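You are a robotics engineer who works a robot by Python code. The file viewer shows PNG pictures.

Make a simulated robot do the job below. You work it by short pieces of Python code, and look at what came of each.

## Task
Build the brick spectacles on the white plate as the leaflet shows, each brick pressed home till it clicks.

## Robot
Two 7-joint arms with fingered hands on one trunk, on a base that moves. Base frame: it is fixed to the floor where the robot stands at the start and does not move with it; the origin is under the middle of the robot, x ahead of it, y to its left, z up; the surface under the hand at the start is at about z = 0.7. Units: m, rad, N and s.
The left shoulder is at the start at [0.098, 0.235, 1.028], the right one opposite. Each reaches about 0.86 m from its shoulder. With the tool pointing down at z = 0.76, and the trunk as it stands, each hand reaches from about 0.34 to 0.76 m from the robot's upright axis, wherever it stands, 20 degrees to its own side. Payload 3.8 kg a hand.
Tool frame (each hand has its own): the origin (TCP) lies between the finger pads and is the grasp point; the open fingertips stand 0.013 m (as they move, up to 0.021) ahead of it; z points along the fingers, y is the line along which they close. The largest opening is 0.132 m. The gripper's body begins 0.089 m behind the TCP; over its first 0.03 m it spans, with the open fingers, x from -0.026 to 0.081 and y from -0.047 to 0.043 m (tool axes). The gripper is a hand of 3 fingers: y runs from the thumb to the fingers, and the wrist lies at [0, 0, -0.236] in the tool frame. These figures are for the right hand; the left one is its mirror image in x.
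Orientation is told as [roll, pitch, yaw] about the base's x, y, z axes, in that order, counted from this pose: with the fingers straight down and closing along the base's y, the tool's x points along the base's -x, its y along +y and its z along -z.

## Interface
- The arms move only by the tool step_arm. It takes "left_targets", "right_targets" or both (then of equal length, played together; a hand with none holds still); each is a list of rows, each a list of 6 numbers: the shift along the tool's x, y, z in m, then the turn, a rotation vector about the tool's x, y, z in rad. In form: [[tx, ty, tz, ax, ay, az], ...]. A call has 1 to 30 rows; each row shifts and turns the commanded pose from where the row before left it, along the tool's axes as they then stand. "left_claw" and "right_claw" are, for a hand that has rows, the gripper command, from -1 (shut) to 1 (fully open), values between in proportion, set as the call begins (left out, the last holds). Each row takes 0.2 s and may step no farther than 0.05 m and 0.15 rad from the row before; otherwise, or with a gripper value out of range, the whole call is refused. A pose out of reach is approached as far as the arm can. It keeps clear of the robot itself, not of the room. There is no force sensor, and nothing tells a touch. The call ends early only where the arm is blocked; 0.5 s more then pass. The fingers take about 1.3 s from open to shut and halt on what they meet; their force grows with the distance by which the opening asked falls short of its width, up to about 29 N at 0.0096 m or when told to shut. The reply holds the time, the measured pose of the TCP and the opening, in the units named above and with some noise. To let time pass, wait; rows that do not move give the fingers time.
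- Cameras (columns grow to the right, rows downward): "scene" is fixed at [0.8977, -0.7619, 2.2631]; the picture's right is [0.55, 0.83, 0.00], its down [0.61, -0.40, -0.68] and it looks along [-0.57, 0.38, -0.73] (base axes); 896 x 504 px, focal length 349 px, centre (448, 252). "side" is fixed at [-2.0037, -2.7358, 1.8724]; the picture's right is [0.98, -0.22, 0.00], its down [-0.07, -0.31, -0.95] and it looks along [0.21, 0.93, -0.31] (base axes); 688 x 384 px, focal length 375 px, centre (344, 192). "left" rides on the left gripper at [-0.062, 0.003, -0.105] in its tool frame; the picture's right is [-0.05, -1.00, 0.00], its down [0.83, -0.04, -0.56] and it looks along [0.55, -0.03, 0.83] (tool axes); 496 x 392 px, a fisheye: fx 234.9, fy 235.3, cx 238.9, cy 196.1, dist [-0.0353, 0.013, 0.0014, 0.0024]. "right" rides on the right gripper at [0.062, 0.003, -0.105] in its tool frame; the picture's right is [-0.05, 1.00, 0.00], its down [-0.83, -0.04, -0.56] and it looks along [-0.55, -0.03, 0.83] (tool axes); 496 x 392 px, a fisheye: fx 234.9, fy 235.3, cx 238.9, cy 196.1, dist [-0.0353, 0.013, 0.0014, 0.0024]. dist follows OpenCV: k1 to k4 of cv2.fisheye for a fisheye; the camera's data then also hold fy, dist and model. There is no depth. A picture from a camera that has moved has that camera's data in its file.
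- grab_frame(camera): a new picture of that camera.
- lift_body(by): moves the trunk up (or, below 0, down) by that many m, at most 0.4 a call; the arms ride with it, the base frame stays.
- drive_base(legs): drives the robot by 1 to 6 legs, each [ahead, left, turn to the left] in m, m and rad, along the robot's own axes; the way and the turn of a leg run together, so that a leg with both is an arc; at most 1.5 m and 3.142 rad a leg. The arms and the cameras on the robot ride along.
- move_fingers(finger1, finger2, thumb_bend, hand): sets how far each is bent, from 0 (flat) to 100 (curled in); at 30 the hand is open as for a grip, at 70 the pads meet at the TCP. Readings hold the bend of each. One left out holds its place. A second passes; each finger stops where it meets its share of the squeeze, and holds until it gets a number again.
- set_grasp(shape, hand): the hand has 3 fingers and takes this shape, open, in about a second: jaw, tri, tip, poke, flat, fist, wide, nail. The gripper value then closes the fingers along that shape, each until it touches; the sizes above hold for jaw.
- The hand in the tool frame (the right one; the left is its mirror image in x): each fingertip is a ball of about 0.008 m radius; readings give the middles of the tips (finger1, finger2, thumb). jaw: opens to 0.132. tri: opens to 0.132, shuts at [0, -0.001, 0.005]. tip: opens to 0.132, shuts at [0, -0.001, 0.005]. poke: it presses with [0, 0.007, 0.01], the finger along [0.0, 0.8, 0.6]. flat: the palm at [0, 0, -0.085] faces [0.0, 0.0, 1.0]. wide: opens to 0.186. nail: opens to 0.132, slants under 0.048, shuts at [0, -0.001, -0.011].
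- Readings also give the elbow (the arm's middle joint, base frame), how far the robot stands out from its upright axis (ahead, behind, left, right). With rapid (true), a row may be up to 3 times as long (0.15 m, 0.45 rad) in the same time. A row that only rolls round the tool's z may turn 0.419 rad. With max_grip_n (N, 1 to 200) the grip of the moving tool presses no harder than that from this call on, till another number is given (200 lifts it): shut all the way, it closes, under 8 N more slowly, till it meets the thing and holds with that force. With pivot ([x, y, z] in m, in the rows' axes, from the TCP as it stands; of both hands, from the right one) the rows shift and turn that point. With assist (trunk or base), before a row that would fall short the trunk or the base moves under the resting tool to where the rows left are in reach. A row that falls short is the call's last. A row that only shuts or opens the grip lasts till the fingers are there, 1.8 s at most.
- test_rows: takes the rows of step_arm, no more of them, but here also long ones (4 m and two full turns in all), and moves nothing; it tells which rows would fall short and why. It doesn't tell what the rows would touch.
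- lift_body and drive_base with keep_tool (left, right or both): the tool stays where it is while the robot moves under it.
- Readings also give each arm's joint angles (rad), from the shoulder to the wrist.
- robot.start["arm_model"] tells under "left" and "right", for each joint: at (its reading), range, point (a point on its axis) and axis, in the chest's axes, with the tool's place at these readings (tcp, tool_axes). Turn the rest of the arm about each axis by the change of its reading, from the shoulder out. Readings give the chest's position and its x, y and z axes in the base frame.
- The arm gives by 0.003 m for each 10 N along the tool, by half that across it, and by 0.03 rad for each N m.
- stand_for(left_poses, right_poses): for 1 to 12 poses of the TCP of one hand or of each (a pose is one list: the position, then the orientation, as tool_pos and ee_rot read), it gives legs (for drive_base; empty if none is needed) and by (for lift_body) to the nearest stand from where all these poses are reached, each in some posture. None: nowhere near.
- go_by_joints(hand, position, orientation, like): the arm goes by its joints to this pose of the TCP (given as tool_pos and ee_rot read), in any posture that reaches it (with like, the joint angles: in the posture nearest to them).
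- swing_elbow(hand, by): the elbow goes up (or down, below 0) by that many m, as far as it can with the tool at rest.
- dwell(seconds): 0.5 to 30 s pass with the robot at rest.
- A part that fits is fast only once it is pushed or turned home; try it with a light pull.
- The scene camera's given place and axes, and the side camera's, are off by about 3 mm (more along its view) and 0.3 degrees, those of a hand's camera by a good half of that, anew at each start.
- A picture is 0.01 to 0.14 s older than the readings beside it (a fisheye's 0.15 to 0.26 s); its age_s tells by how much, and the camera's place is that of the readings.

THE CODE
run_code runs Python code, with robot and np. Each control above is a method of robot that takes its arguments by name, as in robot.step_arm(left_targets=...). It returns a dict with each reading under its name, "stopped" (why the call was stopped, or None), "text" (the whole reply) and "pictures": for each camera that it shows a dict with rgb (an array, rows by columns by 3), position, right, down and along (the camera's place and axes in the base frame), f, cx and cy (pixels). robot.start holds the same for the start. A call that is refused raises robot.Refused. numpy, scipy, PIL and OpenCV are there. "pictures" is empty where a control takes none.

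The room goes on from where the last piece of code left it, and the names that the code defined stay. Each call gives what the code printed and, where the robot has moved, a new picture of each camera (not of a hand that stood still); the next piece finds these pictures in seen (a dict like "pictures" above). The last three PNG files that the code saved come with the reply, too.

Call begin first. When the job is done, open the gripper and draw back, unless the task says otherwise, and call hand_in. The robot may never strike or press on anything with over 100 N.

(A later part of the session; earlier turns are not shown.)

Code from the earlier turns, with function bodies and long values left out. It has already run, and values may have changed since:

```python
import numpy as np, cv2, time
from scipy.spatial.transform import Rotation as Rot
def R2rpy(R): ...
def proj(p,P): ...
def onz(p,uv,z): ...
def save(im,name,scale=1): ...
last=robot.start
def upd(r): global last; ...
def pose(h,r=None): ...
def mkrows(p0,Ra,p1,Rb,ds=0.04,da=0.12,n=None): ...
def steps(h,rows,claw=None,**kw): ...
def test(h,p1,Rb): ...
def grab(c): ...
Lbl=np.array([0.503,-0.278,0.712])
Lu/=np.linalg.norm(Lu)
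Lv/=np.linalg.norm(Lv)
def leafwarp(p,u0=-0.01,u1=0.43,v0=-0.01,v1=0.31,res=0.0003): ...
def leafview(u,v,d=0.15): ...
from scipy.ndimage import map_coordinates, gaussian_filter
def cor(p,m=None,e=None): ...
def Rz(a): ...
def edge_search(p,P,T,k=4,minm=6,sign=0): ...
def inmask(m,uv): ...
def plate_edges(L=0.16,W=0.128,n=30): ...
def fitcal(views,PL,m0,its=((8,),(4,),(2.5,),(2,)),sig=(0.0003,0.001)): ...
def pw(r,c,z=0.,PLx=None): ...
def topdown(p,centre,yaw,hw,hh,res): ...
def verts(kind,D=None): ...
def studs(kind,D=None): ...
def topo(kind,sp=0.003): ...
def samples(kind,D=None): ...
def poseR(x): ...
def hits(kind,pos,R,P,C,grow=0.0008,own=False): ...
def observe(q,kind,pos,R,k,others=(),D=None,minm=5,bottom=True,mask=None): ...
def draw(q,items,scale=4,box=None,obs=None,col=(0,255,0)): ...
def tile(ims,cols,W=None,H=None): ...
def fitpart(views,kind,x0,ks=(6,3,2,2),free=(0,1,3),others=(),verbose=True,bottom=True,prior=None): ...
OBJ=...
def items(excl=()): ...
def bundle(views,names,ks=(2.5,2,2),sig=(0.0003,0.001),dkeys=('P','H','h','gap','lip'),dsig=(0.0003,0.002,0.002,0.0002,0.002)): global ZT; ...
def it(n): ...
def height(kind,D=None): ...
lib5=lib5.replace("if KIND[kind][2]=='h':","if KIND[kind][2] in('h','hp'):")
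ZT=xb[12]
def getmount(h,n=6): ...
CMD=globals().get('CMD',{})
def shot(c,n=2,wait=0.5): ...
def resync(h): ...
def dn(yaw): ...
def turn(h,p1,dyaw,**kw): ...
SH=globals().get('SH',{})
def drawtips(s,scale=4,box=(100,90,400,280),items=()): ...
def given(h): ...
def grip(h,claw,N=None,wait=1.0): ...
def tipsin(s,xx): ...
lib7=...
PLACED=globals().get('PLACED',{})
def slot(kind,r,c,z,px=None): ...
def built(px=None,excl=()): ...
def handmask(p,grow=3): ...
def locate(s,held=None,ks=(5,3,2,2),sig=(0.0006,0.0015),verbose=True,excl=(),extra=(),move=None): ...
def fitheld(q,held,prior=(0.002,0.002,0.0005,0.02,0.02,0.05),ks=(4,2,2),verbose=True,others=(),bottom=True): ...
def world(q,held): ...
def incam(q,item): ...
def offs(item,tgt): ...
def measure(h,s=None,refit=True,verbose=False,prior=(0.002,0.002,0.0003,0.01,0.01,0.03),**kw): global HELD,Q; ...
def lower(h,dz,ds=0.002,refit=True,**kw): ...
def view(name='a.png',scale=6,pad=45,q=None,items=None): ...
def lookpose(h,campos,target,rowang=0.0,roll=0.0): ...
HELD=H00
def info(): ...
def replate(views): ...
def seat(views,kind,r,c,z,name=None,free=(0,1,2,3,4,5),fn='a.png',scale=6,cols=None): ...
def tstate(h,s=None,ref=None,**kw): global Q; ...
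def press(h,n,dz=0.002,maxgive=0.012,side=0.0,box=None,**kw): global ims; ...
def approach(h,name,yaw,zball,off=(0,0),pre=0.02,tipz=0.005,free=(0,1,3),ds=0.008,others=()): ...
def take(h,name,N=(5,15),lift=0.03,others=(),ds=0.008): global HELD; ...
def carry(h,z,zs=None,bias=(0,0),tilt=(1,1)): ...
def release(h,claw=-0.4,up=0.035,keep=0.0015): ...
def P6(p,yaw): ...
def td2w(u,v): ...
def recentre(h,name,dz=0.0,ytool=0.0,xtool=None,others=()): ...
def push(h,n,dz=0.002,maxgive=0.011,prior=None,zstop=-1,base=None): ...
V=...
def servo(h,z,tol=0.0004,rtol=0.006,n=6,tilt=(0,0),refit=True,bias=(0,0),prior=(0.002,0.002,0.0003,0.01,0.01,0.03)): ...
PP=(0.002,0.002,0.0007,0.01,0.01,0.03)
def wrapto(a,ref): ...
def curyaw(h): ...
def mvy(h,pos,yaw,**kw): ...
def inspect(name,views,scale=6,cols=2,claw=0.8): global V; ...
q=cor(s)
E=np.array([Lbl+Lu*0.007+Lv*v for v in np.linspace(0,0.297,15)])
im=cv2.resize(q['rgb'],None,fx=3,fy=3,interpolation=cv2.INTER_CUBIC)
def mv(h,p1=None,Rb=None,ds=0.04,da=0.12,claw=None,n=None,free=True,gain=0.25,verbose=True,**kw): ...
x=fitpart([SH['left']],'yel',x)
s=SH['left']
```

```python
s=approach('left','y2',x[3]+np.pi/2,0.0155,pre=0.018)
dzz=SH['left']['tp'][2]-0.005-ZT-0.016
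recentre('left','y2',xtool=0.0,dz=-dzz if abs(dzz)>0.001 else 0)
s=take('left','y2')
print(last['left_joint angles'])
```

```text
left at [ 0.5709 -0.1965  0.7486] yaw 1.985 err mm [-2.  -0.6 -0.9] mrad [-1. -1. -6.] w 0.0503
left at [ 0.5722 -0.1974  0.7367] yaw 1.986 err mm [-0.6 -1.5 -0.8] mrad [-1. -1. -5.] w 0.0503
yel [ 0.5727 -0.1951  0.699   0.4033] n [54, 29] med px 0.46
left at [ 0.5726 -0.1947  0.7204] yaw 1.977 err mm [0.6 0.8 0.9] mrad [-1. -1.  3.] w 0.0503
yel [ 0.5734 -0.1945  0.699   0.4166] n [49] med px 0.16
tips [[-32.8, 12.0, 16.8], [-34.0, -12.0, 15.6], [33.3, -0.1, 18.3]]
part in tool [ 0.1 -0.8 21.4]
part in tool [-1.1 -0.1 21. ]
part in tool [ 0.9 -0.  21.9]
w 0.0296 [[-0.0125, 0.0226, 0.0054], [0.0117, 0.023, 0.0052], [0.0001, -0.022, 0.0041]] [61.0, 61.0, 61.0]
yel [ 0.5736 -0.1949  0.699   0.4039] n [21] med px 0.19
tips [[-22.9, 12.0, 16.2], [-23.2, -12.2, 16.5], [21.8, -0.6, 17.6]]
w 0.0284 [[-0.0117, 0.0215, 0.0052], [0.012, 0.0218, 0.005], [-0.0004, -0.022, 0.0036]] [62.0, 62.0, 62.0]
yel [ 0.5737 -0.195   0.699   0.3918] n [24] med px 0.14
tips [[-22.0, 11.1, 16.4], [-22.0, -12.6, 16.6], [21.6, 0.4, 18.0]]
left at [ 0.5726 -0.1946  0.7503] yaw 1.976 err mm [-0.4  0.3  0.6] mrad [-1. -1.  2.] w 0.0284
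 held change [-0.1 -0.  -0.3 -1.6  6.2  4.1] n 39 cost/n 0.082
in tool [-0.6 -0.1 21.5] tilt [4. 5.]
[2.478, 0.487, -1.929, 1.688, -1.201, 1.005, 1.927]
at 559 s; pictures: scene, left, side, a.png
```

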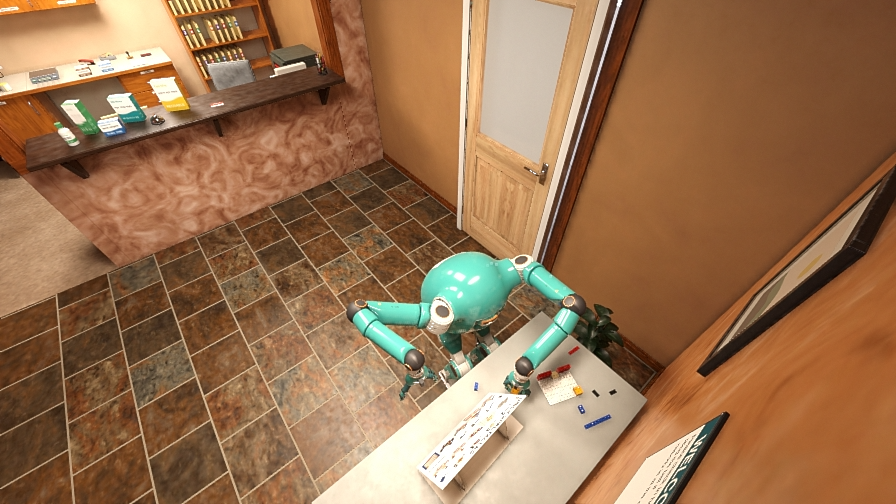

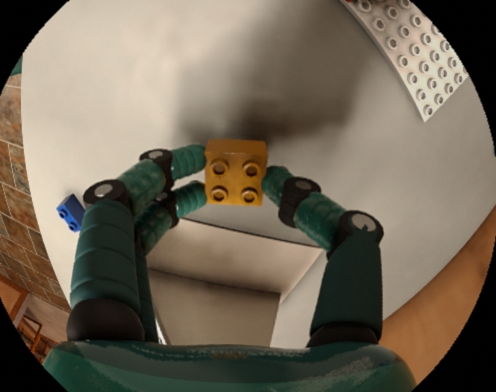

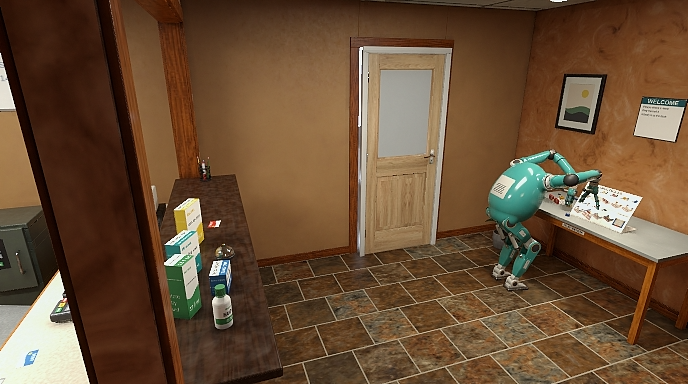

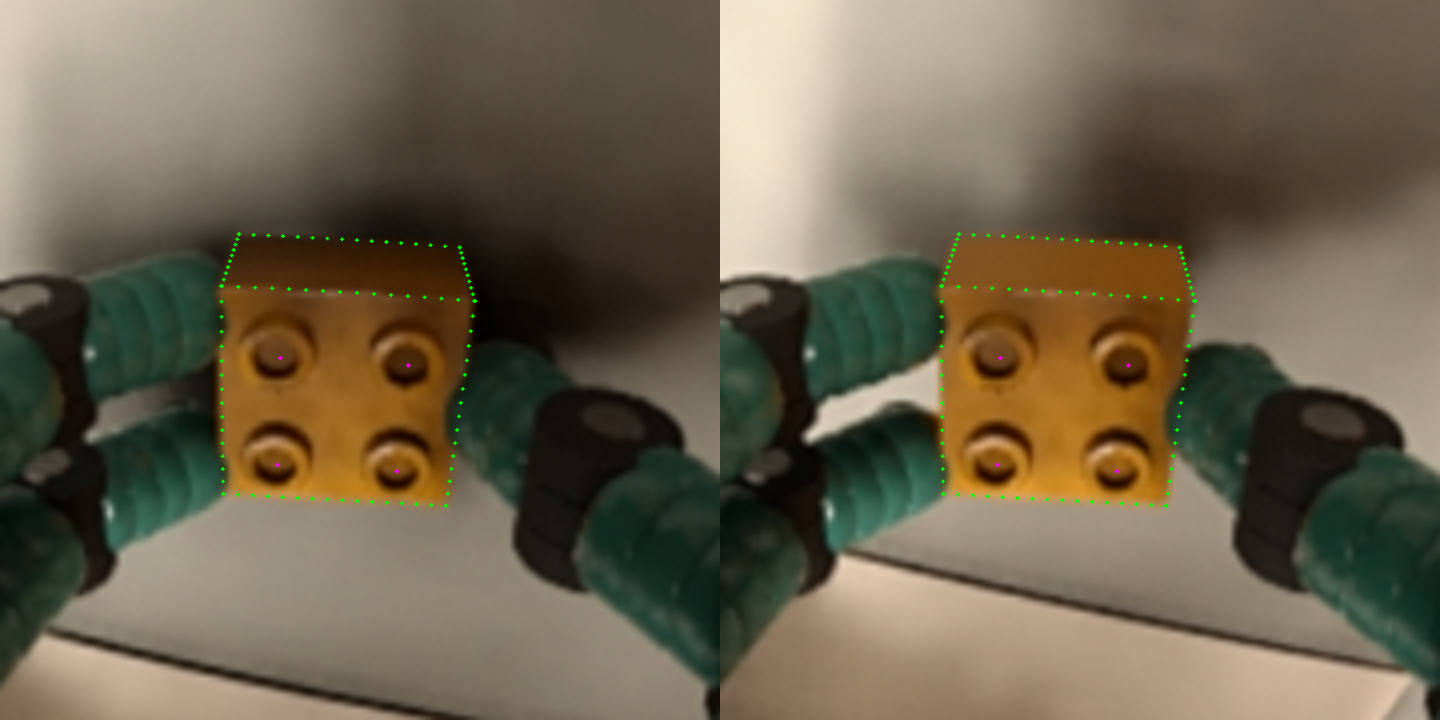

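```python
yawP=OBJ['plate'][1][3]
TG=slot('yel',6.5,8.5,0)
BP=(0.002,0.002,0.0001,0.003,0.003,0.03)
p1,R1=carry('left',0.025,zs=yawP,tilt=(0,0)); print(p1,R2rpy(R1))
mv('left',[0.585,-0.14,0.775])
mv('left',[0.62,-0.10,0.80])
mvy('left',np.r_[p1[:2],0.80],R2rpy(R1)[2]); mv('left',p1,R1,ds=0.02)
servo('left',0.014,n=1,prior=BP,tol=0.0006)
servo('left',0.006,n=5,prior=BP,tol=0.0005)
view()
```

```text
[ 0.68325739 -0.0757677   0.75207088] [ 0.          0.         -0.26056605]
left at [ 0.5847 -0.1423  0.774 ] yaw 1.977 err mm [-0.3 -2.3 -1. ] mrad [-2. -1.  3.] w 0.0284
left at [ 0.6206 -0.1009  0.7991] yaw 1.977 err mm [ 0.6 -0.9 -0.9] mrad [-2.  0.  2.] w 0.0284
left at [ 0.6828 -0.0748  0.8003] yaw -0.261 err mm [-0.4  1.   0.3] mrad [ 1. -1. -1.] w 0.028
left at [ 0.6823 -0.0756  0.7539] yaw -0.262 err mm [-0.9  0.2  1.8] mrad [ 2. -0. -1.] w 0.0268
  off mm [-0.44  0.18 26.05] mrad [8. 1. 8.] | tool-cmd [0.1 0.7 0.8] e [ 0.8  0.5 -0.9 -0.7 -0.3  0.5] w 0.0268
  off mm [ 0.67  0.84 13.74] mrad [ 7.  0. -3.] | tool-cmd [1.  1.2 0.5] e [-0.3  0.4  0.3 -0.3  0.8 -0.4] w 0.0268
  off mm [ 0.66  0.88 13.9 ] mrad [ 7.  0. -2.] | tool-cmd [1.  1.2 0.7] e [-0.3  0.4  0.3 -0.4  0.9 -0.4] w 0.0268
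  off mm [-0.   -0.42  4.62] mrad [ 8.  3. -5.] | tool-cmd [ 0.8  0.5 -0.7] e [ 0.5  1.  -0.  -0.2  0.2 -0.9] w 0.0278
  off mm [ 0.07 -0.38  6.04] mrad [ 5.  1. -4.] | tool-cmd [ 0.8  0.4 -0.7] e [-0.2 -0.6  0.1 -0.4  0.7  1.5] w 0.0278
at 573 s; pictures: scene, left, side, a.png
```

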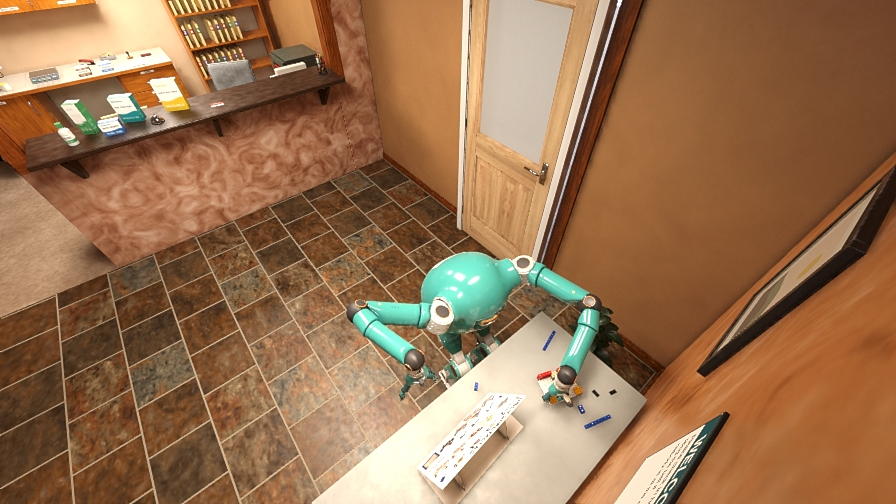

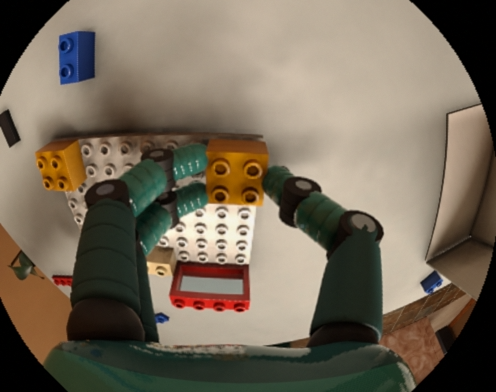

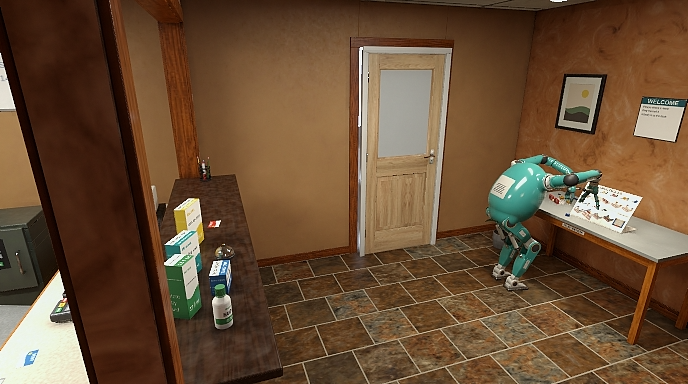

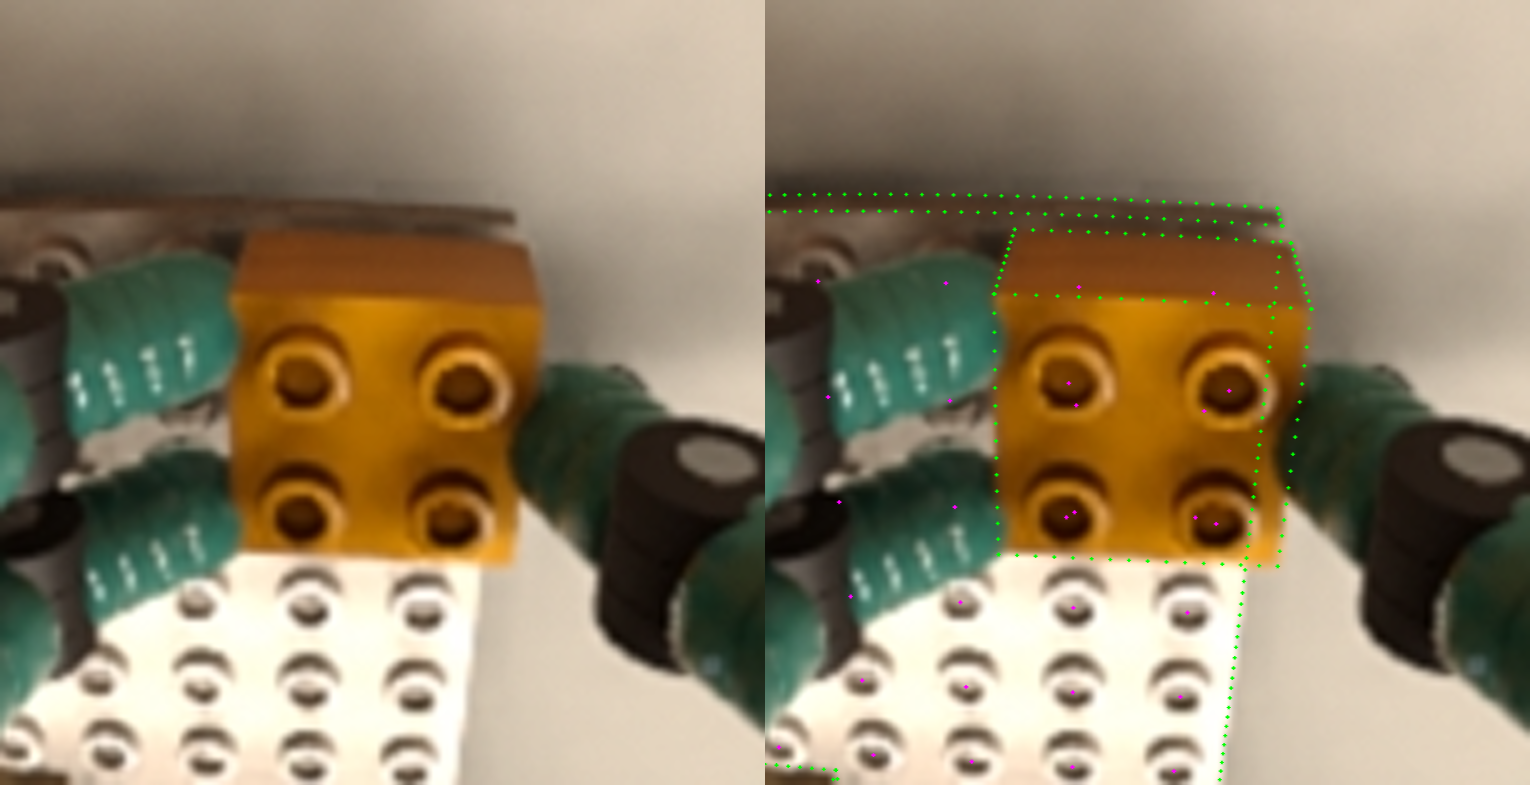

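```python
grip('left',-1,29,0.5)
PP=(0.002,0.002,0.0004,0.006,0.006,0.03)
d,rv=push('left',14,dz=0.002,maxgive=0.0105,prior=PP)
print(last['left_fingertips'], (Q['tR'].T@(world(Q,HELD)[1]-Q['tp'])*1000).round(1))
view('b.png')
if d[2]<0.001:
    release('left',claw=-0.2,up=0.05)
    PLACED['y2']=('yel',6.5,8.5,0); del OBJ['y2']
    d,rv,qs=inspect('y2',[(0,0.0,0.775,-1.2),(0.02,0.02,0.775,-0.1),(0.0,0.03,0.775,1.2),(-0.02,0.01,0.78,2.5)],claw=0.5)
```

```text
w 0.0279 [[-0.012, 0.0207, 0.0047], [0.0114, 0.0211, 0.0058], [-0.0001, -0.0214, 0.0028]] [63.0, 62.0, 62.0]
  off mm [-0.2  -0.32  4.62] mrad [ 7.  6. -4.] | tool-cmd [ 0.8  0.3 -0.2] e [ 0.6  0.3  0.2 -0.1  0.2  1.5] w 0.0279
  off mm [-0.31 -0.44  3.1 ] mrad [ 7.  6. -2.] | tool-cmd [0.7 0.2 0.4] e [ 0.8  0.4 -0.2 -0.6  0.3 -2.7] w 0.0279
  off mm [-0.81 -0.12  2.17] mrad [ 6.  7. -4.] | tool-cmd [0.4 0.7 1.5] e [ 0.3  0.1  0.1 -0.3  0.4 -1.3] w 0.0278
  off mm [-0.83 -0.11  1.86] mrad [ 4.  9. -3.] | tool-cmd [0.5 0.7 3.1] e [ 0.3  0.1  0.1 -0.3  0.6 -1.3] w 0.0278
  off mm [-0.85 -0.11  1.62] mrad [ 5. 11. -6.] | tool-cmd [0.6 0.5 4.8] e [ 0.5  0.7 -0.8 -0.7 -0.4 -0.3] w 0.0282
  off mm [-0.95 -0.07  1.17] mrad [ 5. 13. -7.] | tool-cmd [0.5 0.3 6.1] e [-0.   0.3 -0.4 -0.8  0.3 -0.6] w 0.0282
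  off mm [-0.87 -0.08 -1.1 ] mrad [ 3. 13. -7.] | tool-cmd [0.5 0.3 5.8] e [ 0.2  1.  -0.1 -0.2  0.2 -1.8] w 0.0283
  off mm [-0.86 -0.17 -1.41] mrad [ 3. 11. -7.] | tool-cmd [0.6 0.2 7.4] e [ 0.3  1.1 -0.1 -0.1  0.3 -1.2] w 0.0285
  off mm [-0.97 -0.2  -1.76] mrad [ 5. 12. -5.] | tool-cmd [0.5 0.1 8.9] e [ 1.2  0.5 -0.2 -0.4 -0.2 -0.5] w 0.0291
  off mm [-1.02 -0.22 -1.79] mrad [ 5. 11. -2.] | tool-cmd [ 0.5 -0.1 10.6] e [ 1.2  0.6 -0.3 -0.5 -0.  -0.6] w 0.0292
[[-0.0122, 0.0213, 0.0042], [0.0118, 0.0208, 0.0042], [-0.0001, -0.0214, 0.0028]] [ 0.6  0.3 20.7]
w 0.0533 [[-0.0121, 0.0345, 0.0045], [0.0118, 0.0353, 0.005], [-0.0005, -0.0345, 0.0034]] [54.0, 54.0, 54.0]
left at [ 0.683  -0.077   0.7732] yaw -0.269 err mm [ 0.4 -0.7  0.7] mrad [-1. -0. -4.] w 0.0533
w 0.0978 [[-0.0124, 0.0569, 0.0047], [0.0124, 0.0568, 0.0057], [-0.0006, -0.0583, 0.0047]] [40.0, 40.0, 41.0]
[2.454, 0.813, -2.007, 1.63, -1.154, 1.079, 1.777]
plate moved mm/mrad [ 1.2  1.6 -0.4  8.5] scatter [0.4 0.6 0.6 1. ]
y2 seat off mm [ 0.31 -0.08 -0.06] mrad [ -2. -13.  -1.]
at 602 s; pictures: scene, left, side, b.png, a.png
```

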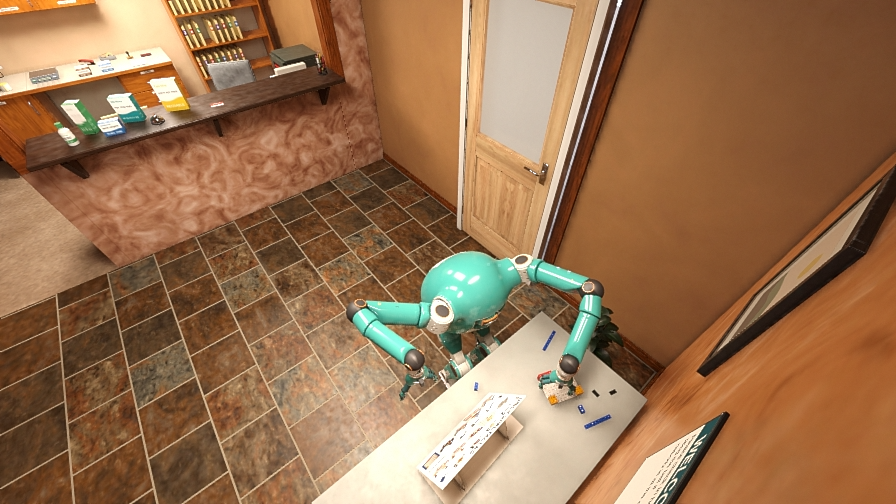

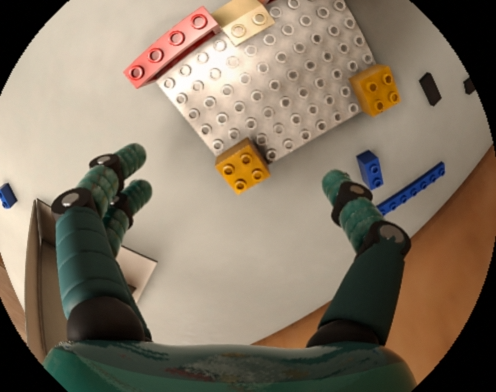

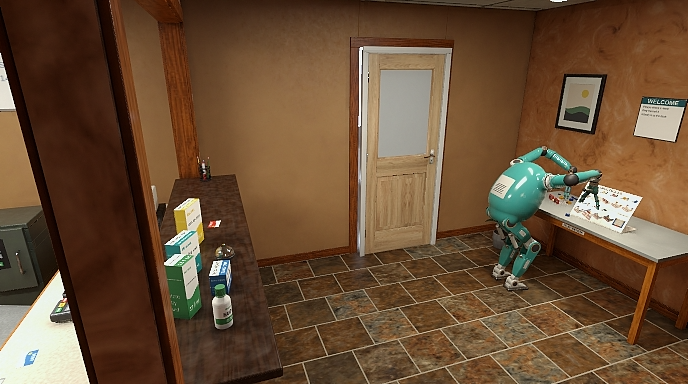

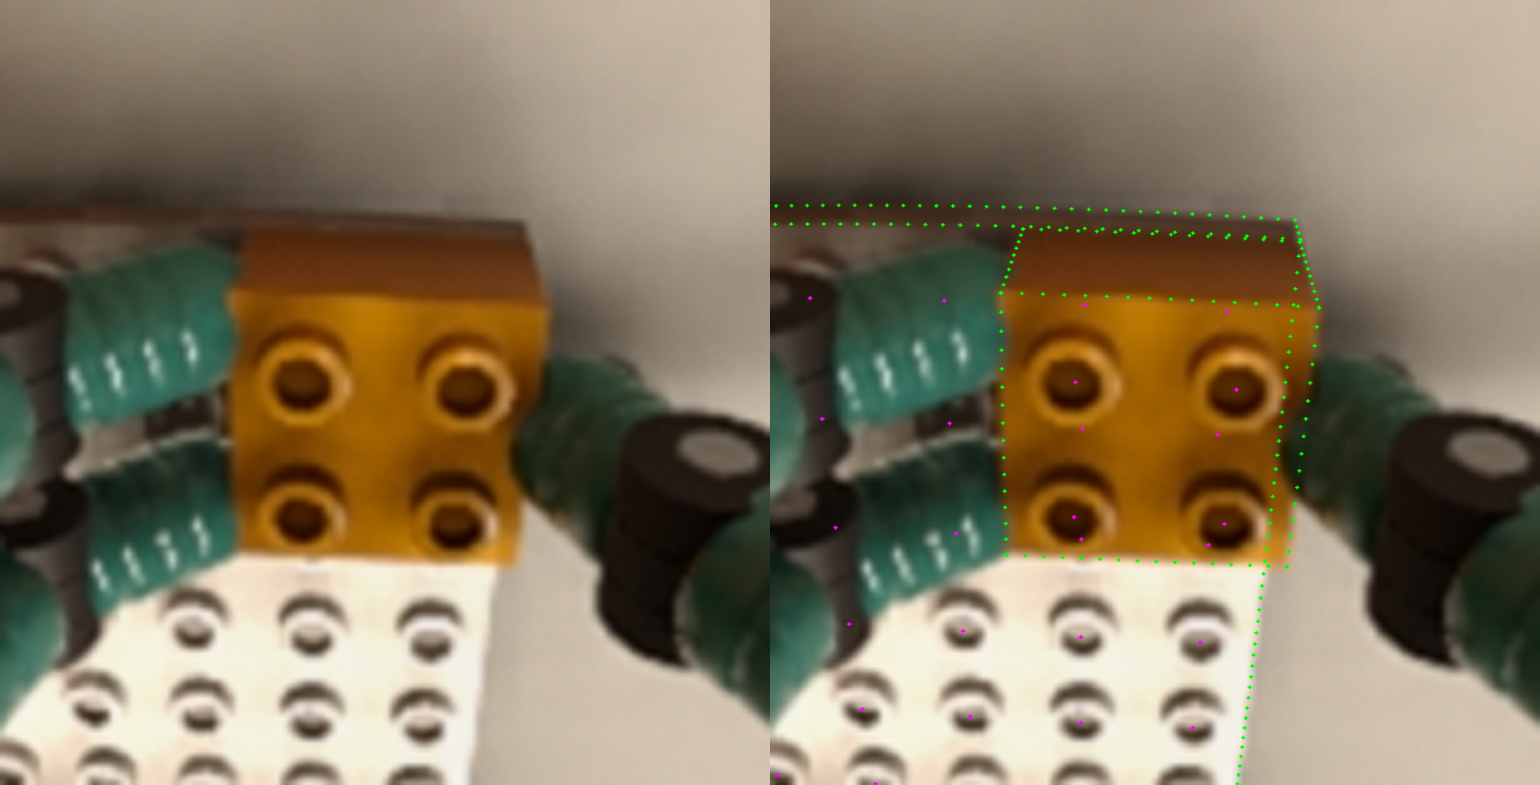

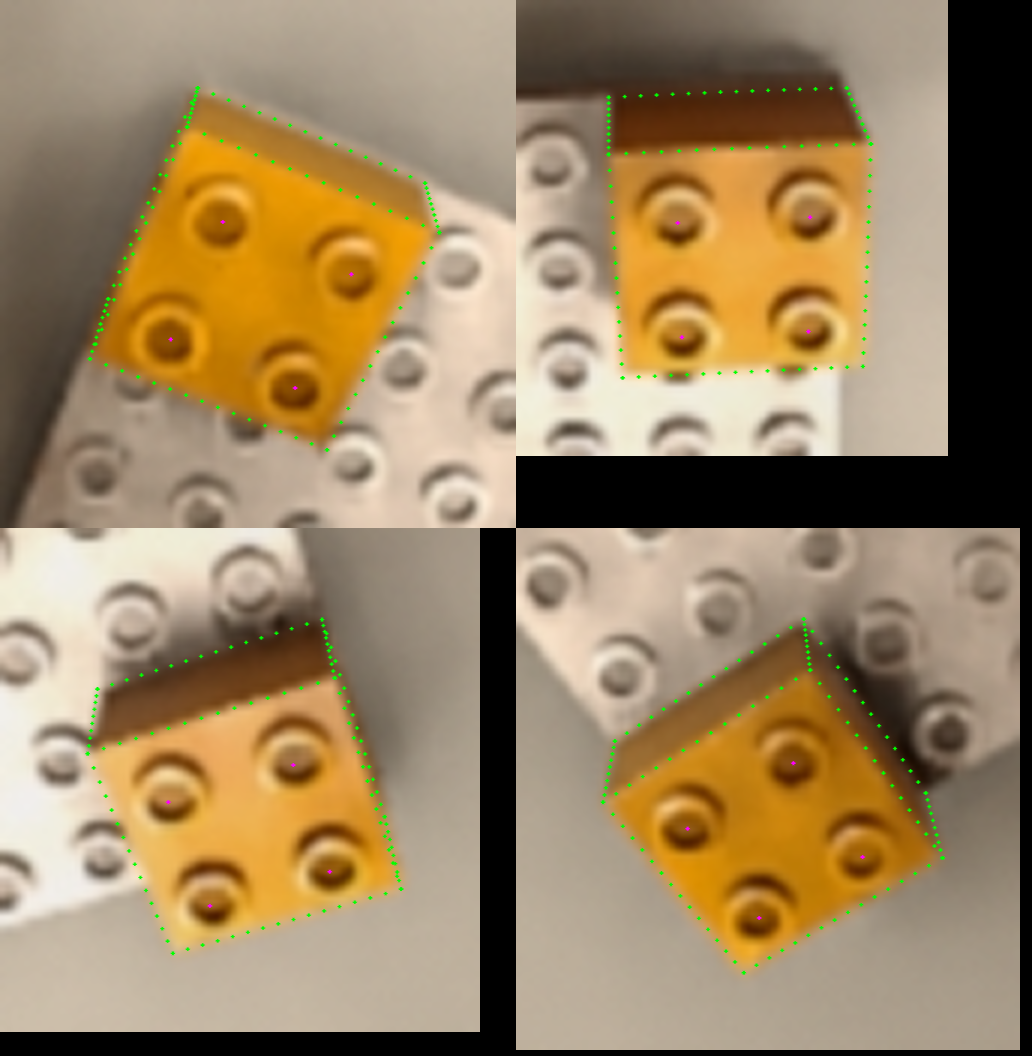

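```python
x=OBJ['b2b'][1]
grip('left',-0.45,None,0.5)
mvy('left',[x[0],x[1],0.78],x[3])
s=approach('left','b2b',x[3],0.0155)
dzz=SH['left']['tp'][2]-0.005-ZT-0.016
recentre('left','b2b',xtool=0.0,dz=-dzz if abs(dzz)>0.001 else 0)
s=take('left','b2b')
print(last['left_joint angles'])
```

```text
w 0.0357 [[-0.0128, 0.0262, 0.005], [0.0126, 0.0247, 0.0047], [-0.0002, -0.0267, 0.0038]] [59.0, 59.0, 59.0]
left at [0.7805 0.0023 0.7805] yaw -0.336 err mm [-0.8  0.2  0.5] mrad [ 0.  3. -1.] w 0.0357
left at [0.7803 0.0032 0.7532] yaw -0.335 err mm [-1.3  0.4  1.7] mrad [-0.  3.  0.] w 0.0357
left at [0.7825 0.0027 0.7407] yaw -0.335 err mm [ 0.9 -0.2  1.2] mrad [-0.  3. -1.] w 0.0357
b2 [ 0.78    0.0021  0.699  -0.3344] n [44, 39] med px 0.44
left at [0.7812 0.0022 0.7185] yaw -0.336 err mm [ 0.9 -0.7 -1. ] mrad [-1.  2. -1.] w 0.0357
b2 [ 0.7808  0.0019  0.699  -0.3312] n [33] med px 0.12
tips [[13.2, 26.5, 14.4], [-11.8, 26.8, 14.6], [0.3, -26.3, 15.8]]
part in tool [ 0.2 -0.3 19.5]
part in tool [-0.4 -0.5 21.3]
w 0.0131 [[-0.0116, 0.0118, 0.0052], [0.0121, 0.0137, 0.005], [0.0001, -0.0166, 0.0039]] [67.0, 66.0, 65.0]
b2 [ 0.7798  0.0014  0.699  -0.4146] n [8] med px 0.1
tips [[10.2, 13.8, 16.0], [-13.6, 13.8, 16.3], [0.8, -15.4, 17.4]]
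w 0.0127 [[-0.0116, 0.0118, 0.0052], [0.012, 0.0127, 0.0047], [0.0005, -0.0145, 0.0028]] [68.0, 67.0, 66.0]
b2 [ 0.7795  0.0017  0.699  -0.4089] n [6] med px 0.05
tips [[10.7, 13.6, 16.0], [-12.9, 12.7, 16.6], [0.6, -13.5, 18.5]]
left at [0.781  0.0025 0.7509] yaw -0.335 err mm [0.9 0.  0.2] mrad [-1.  5. -1.] w 0.0127
 held change [  0.1  -0.   -0.1 -26.3  11.2   4.1] n 27 cost/n 0.023
in tool [-0.2 -1.  21.1] tilt [22. 19.]
[2.131, 0.77, -1.703, 1.075, -1.288, 1.312, -1.189]
at 621 s; pictures: scene, left, side, a.png
```

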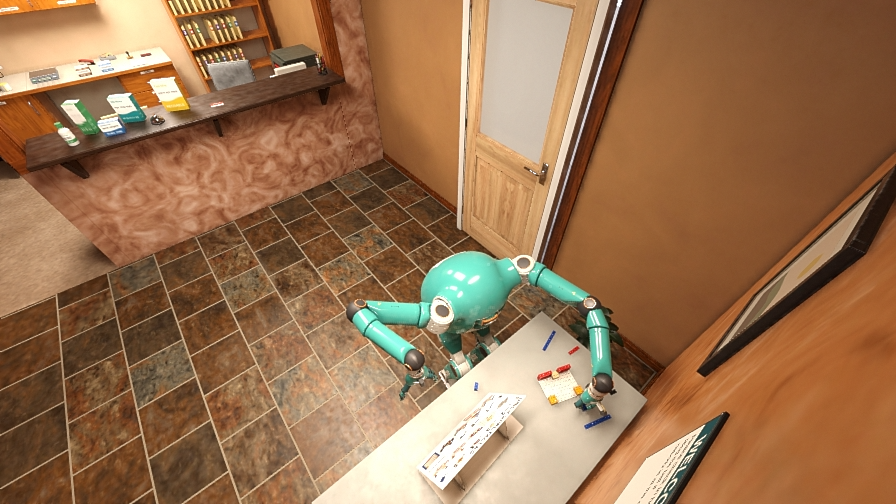

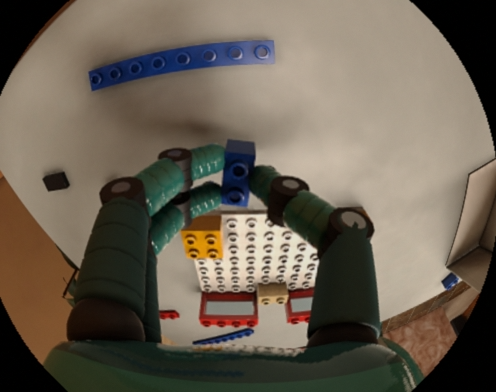

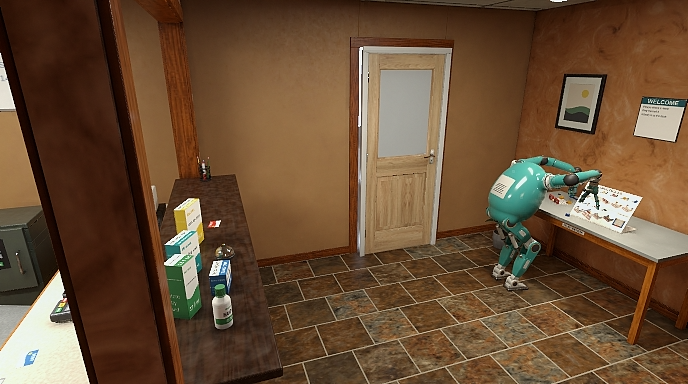

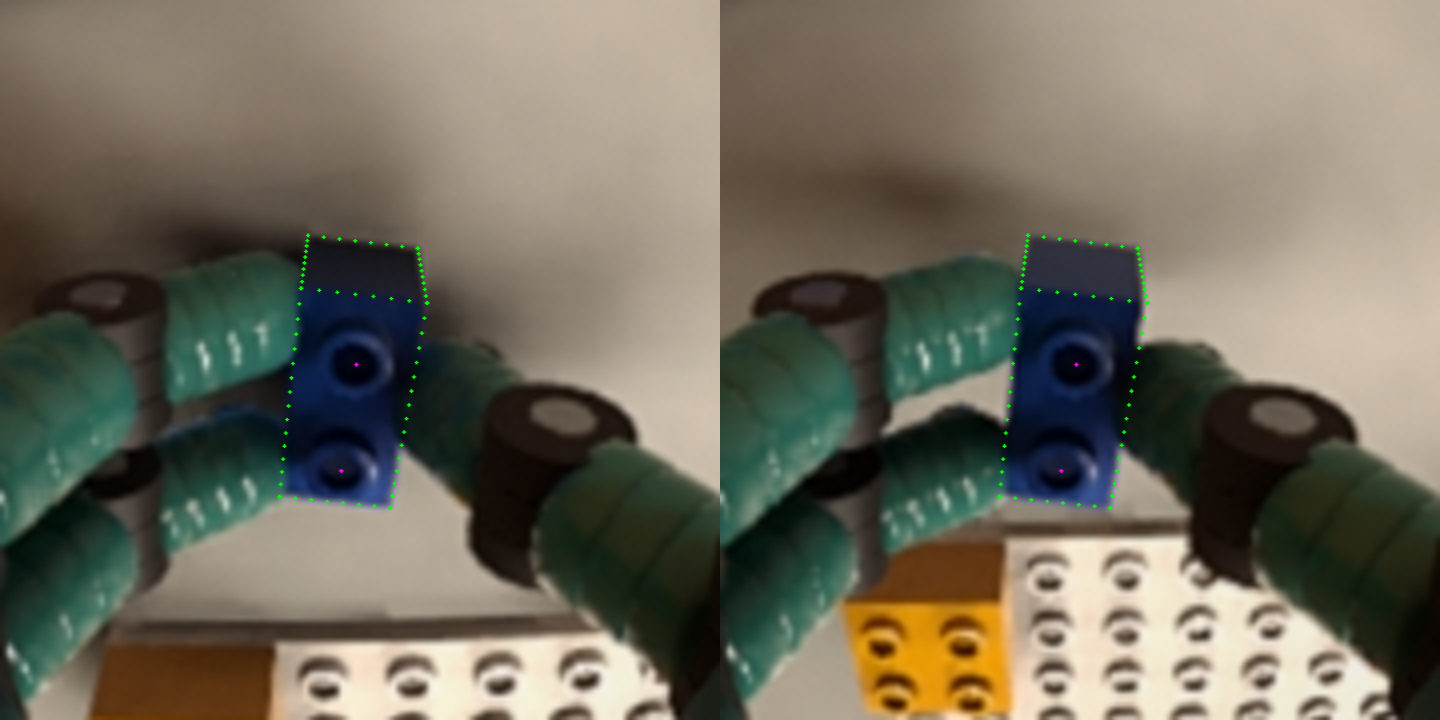

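```python
_hm=handmask
def tealmask(p,grow=2):
    im=gaussian_filter(p['rgb'].astype(float),(0.7,0.7,0)); r,g,b=im[:,:,0],im[:,:,1],im[:,:,2]
    m=((g>r*1.12+2)&(g>b*0.95)).astype(np.uint8); m=cv2.morphologyEx(m,cv2.MORPH_OPEN,np.ones((3,3),np.uint8))
    return cv2.dilate(m,cv2.getStructuringElement(cv2.MORPH_ELLIPSE,(2*grow+1,2*grow+1)))>0
src=lib7[lib7.index('def fitheld'):lib7.index('def world')].replace('m=handmask(q,3)','m=tealmask(q,2)'); exec(src)
src=lib5[lib5.index('def fitpart'):].replace('handmask(p,4)','tealmask(p,3)'); exec(src)
HELD=fitheld(cor(s),HELD,prior=(0.002,0.002,0.0001,0.02,0.003,0.05))
yawP=OBJ['plate'][1][3]
TG=slot('b2',6.5,0,0.0192)
BP=(0.002,0.002,0.0001,0.01,0.003,0.03)
p1,R1=carry('left',0.02,zs=yawP,tilt=(0,0)); print(p1,R2rpy(R1))
mv('left',np.r_[CMD['left'][0][:2],0.785])
mv('left',np.r_[p1[:2],0.785],R1); mv('left',p1,R1,ds=0.02)
servo('left',0.012,n=1,prior=BP,tol=0.0006)
servo('left',0.006,n=5,prior=BP,tol=0.0005,rtol=0.012)
view()
```

```text
held change [ 0.   0.  -0.  -2.5  0.   1.3] n 29 cost/n 0.015
[0.72074657 0.05789882 0.76588554] [ 0.          0.         -0.19271796]
left at [0.78   0.004  0.7862] yaw -0.336 err mm [-0.1  1.6  1.2] mrad [-1. -1. -2.] w 0.0127
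left at [0.7211 0.058  0.7849] yaw -0.197 err mm [ 0.4  0.1 -0.1] mrad [ 1. -4. -4.] w 0.0127
left at [0.7213 0.0562 0.7662] yaw -0.198 err mm [ 0.5 -1.7  0.3] mrad [ 1. -4. -5.] w 0.0127
  off mm [ 1.21 -0.88 20.11] mrad [-23.   6.  -4.] | tool-cmd [ 0.6 -0.4 -0. ] e [ 0.3  0.6 -0.4  1.5  0.2 -1.4] w 0.0127
  off mm [ 0.33  0.5  11.62] mrad [-22.   6.   0.] | tool-cmd [ 0.8  0.1 -0.4] e [ 0.9 -0.1 -0.4  1.7  0.  -0.6] w 0.0127
  off mm [ 0.41  0.48 11.74] mrad [-20.   6.   0.] | tool-cmd [ 0.9  0.  -0.3] e [ 0.9 -0.1 -0.3  1.5  0.1 -0.8] w 0.0127
  off mm [ 0.14 -0.45  6.11] mrad [-16.   5.  -1.] | tool-cmd [ 0.8 -0.7 -0.2] e [-0.4 -0.9 -0.5  1.2  0.2 -0.5] w 0.0125
at 628 s; pictures: scene, left, side, a.png
```

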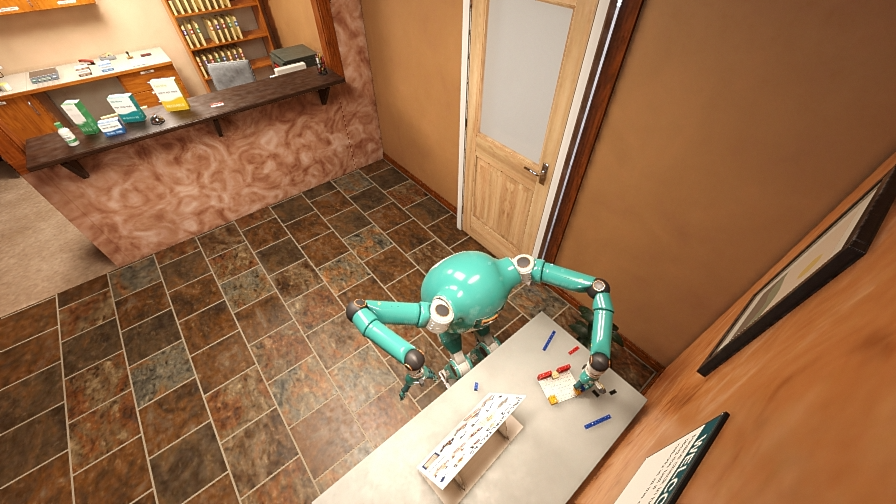

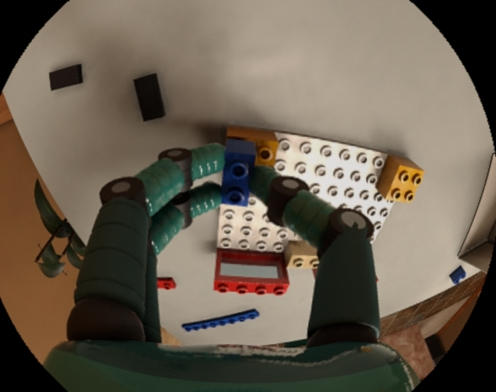

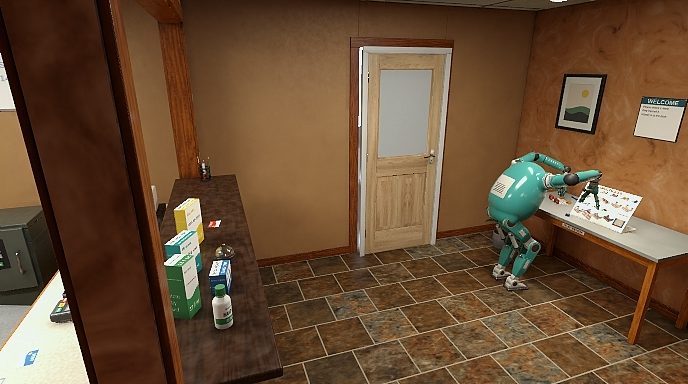

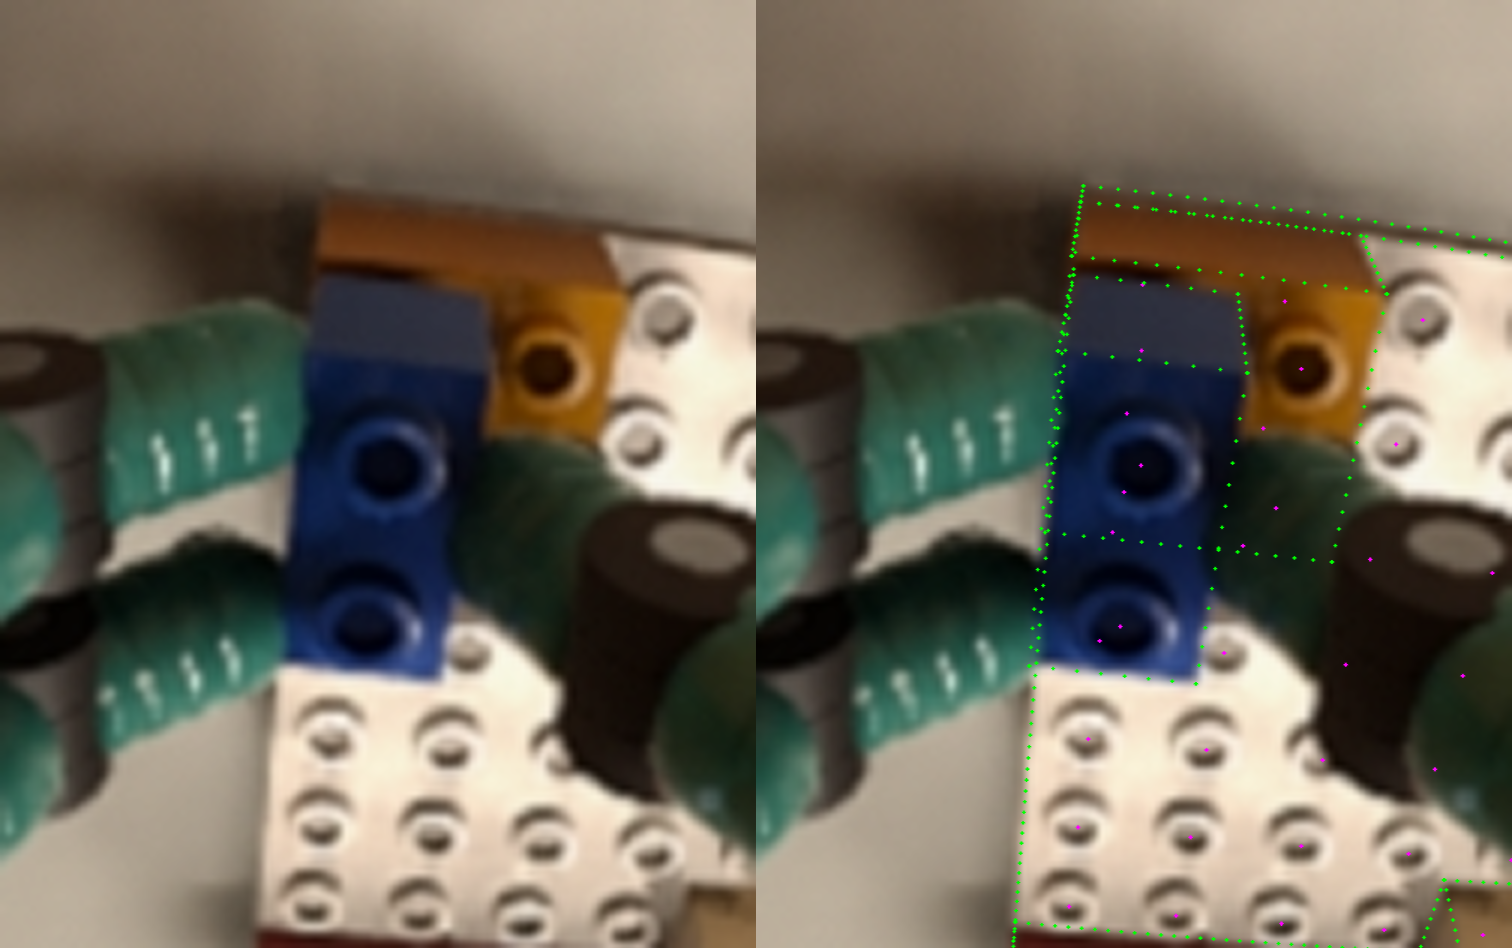

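```python
grip('left',-1,22,0.5)
PP=(0.002,0.002,0.0003,0.02,0.006,0.03)
d,rv=push('left',14,dz=0.0015,maxgive=0.0068,prior=PP)
print(last['left_fingertips'], (Q['tR'].T@(world(Q,HELD)[1]-Q['tp'])*1000).round(1))
view('b.png')
if d[2]<0.0008:
    release('left',claw=-0.45,up=0.035)
    PLACED['b2b']=('b2',6.5,0,0.0192); del OBJ['b2b']
    d,rv,qs=inspect('b2b',[(0,-0.03,0.785,-1.2),(0.02,-0.01,0.785,0.0),(0.0,0.02,0.785,1.4),(-0.02,0.0,0.785,2.4)],claw=0.5)
```

```text
w 0.0121 [[-0.0116, 0.0118, 0.0052], [0.0125, 0.013, 0.0051], [-0.0003, -0.0152, 0.003]] [68.0, 67.0, 66.0]
  off mm [ 0.11 -0.56  4.73] mrad [-15.   6.  -6.] | tool-cmd [ 0.8 -0.6 -0.2] e [ 0.2  0.2 -0.4  1.6  0.3 -1.8] w 0.0121
  off mm [-0.84 -0.19  3.12] mrad [-7.  7. -6.] | tool-cmd [-0.  -0.2 -0.3] e [ 1.4  0.1 -0.6  1.4 -0.2 -0.7] w 0.0121
  off mm [-0.52  0.23  2.26] mrad [-7.  6. -4.] | tool-cmd [0.4 0.1 0.3] e [-0.3 -1.1 -0.4  1.5  0.4  0.6] w 0.0121
  off mm [-0.43  0.4   1.9 ] mrad [-10.   6.  -6.] | tool-cmd [0.6 0.3 1.4] e [-0.4 -1.1 -0.4  1.5  0.2  0.6] w 0.0122
  off mm [-0.4   0.19  1.75] mrad [-5.  5. -9.] | tool-cmd [0.5 0.  2.6] e [ 1.3  0.3 -1.1  1.3 -0.6  1. ] w 0.0122
  off mm [-0.76  0.17  0.15] mrad [-5.  4. -6.] | tool-cmd [0.1 0.2 2.5] e [-0.  -0.4 -0.5  0.9 -0.   1.3] w 0.0122
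  off mm [-0.43  0.08 -0.94] mrad [-4.  3. -2.] | tool-cmd [ 0.3 -0.   2.9] e [ 0.3  0.1 -0.   1.1  0.5  2.3] w 0.0122
  off mm [-0.41  0.   -1.25] mrad [-2.  3.  1.] | tool-cmd [ 0.5 -0.2  4. ] e [ 0.3  0.1 -0.1  1.3  0.6  2.1] w 0.0126
  off mm [-0.47  0.04 -1.32] mrad [-4.  2.  3.] | tool-cmd [ 0.5 -0.1  5.3] e [ 0.5  0.8 -0.4  1.8  0.4  0.4] w 0.0127
  off mm [-0.45 -0.02 -1.34] mrad [-5.  1.  4.] | tool-cmd [ 0.4 -0.1  6.7] e [ 0.5  0.7 -0.4  1.9  0.3  0.3] w 0.0128
  off mm [-0.45 -0.03 -1.32] mrad [-6.  0.  6.] | tool-cmd [ 0.5 -0.2  8.1] e [-0.1  0.5 -1.   1.6 -0.3  0.6] w 0.0127
[[-0.0112, 0.0105, 0.0048], [0.0117, 0.0128, 0.0042], [0.0009, -0.0142, 0.0037]] [-0.1 -1.  20.3]
w 0.037 [[-0.0117, 0.0263, 0.0047], [0.0117, 0.0264, 0.0052], [0.0002, -0.0263, 0.0035]] [59.0, 59.0, 59.0]
left at [0.7203 0.0574 0.7768] yaw -0.198 err mm [ 0.5 -0.7  0. ] mrad [-0. -4. -5.] w 0.037
w 0.0987 [[-0.012, 0.0576, 0.0061], [0.0126, 0.0566, 0.0057], [-0.0002, -0.0586, 0.0042]] [40.0, 40.0, 40.0]
[2.363, 1.084, -1.974, 1.602, -1.215, 1.159, 1.426]
plate moved mm/mrad [-0.1 -0.6 -0.2 -3.9] scatter [0.8 0.6 0.9 0.9]
b2b seat off mm [0.26 0.38 0.32] mrad [10. -1. -0.]
at 659 s; pictures: scene, left, side, b.png, a.png
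```

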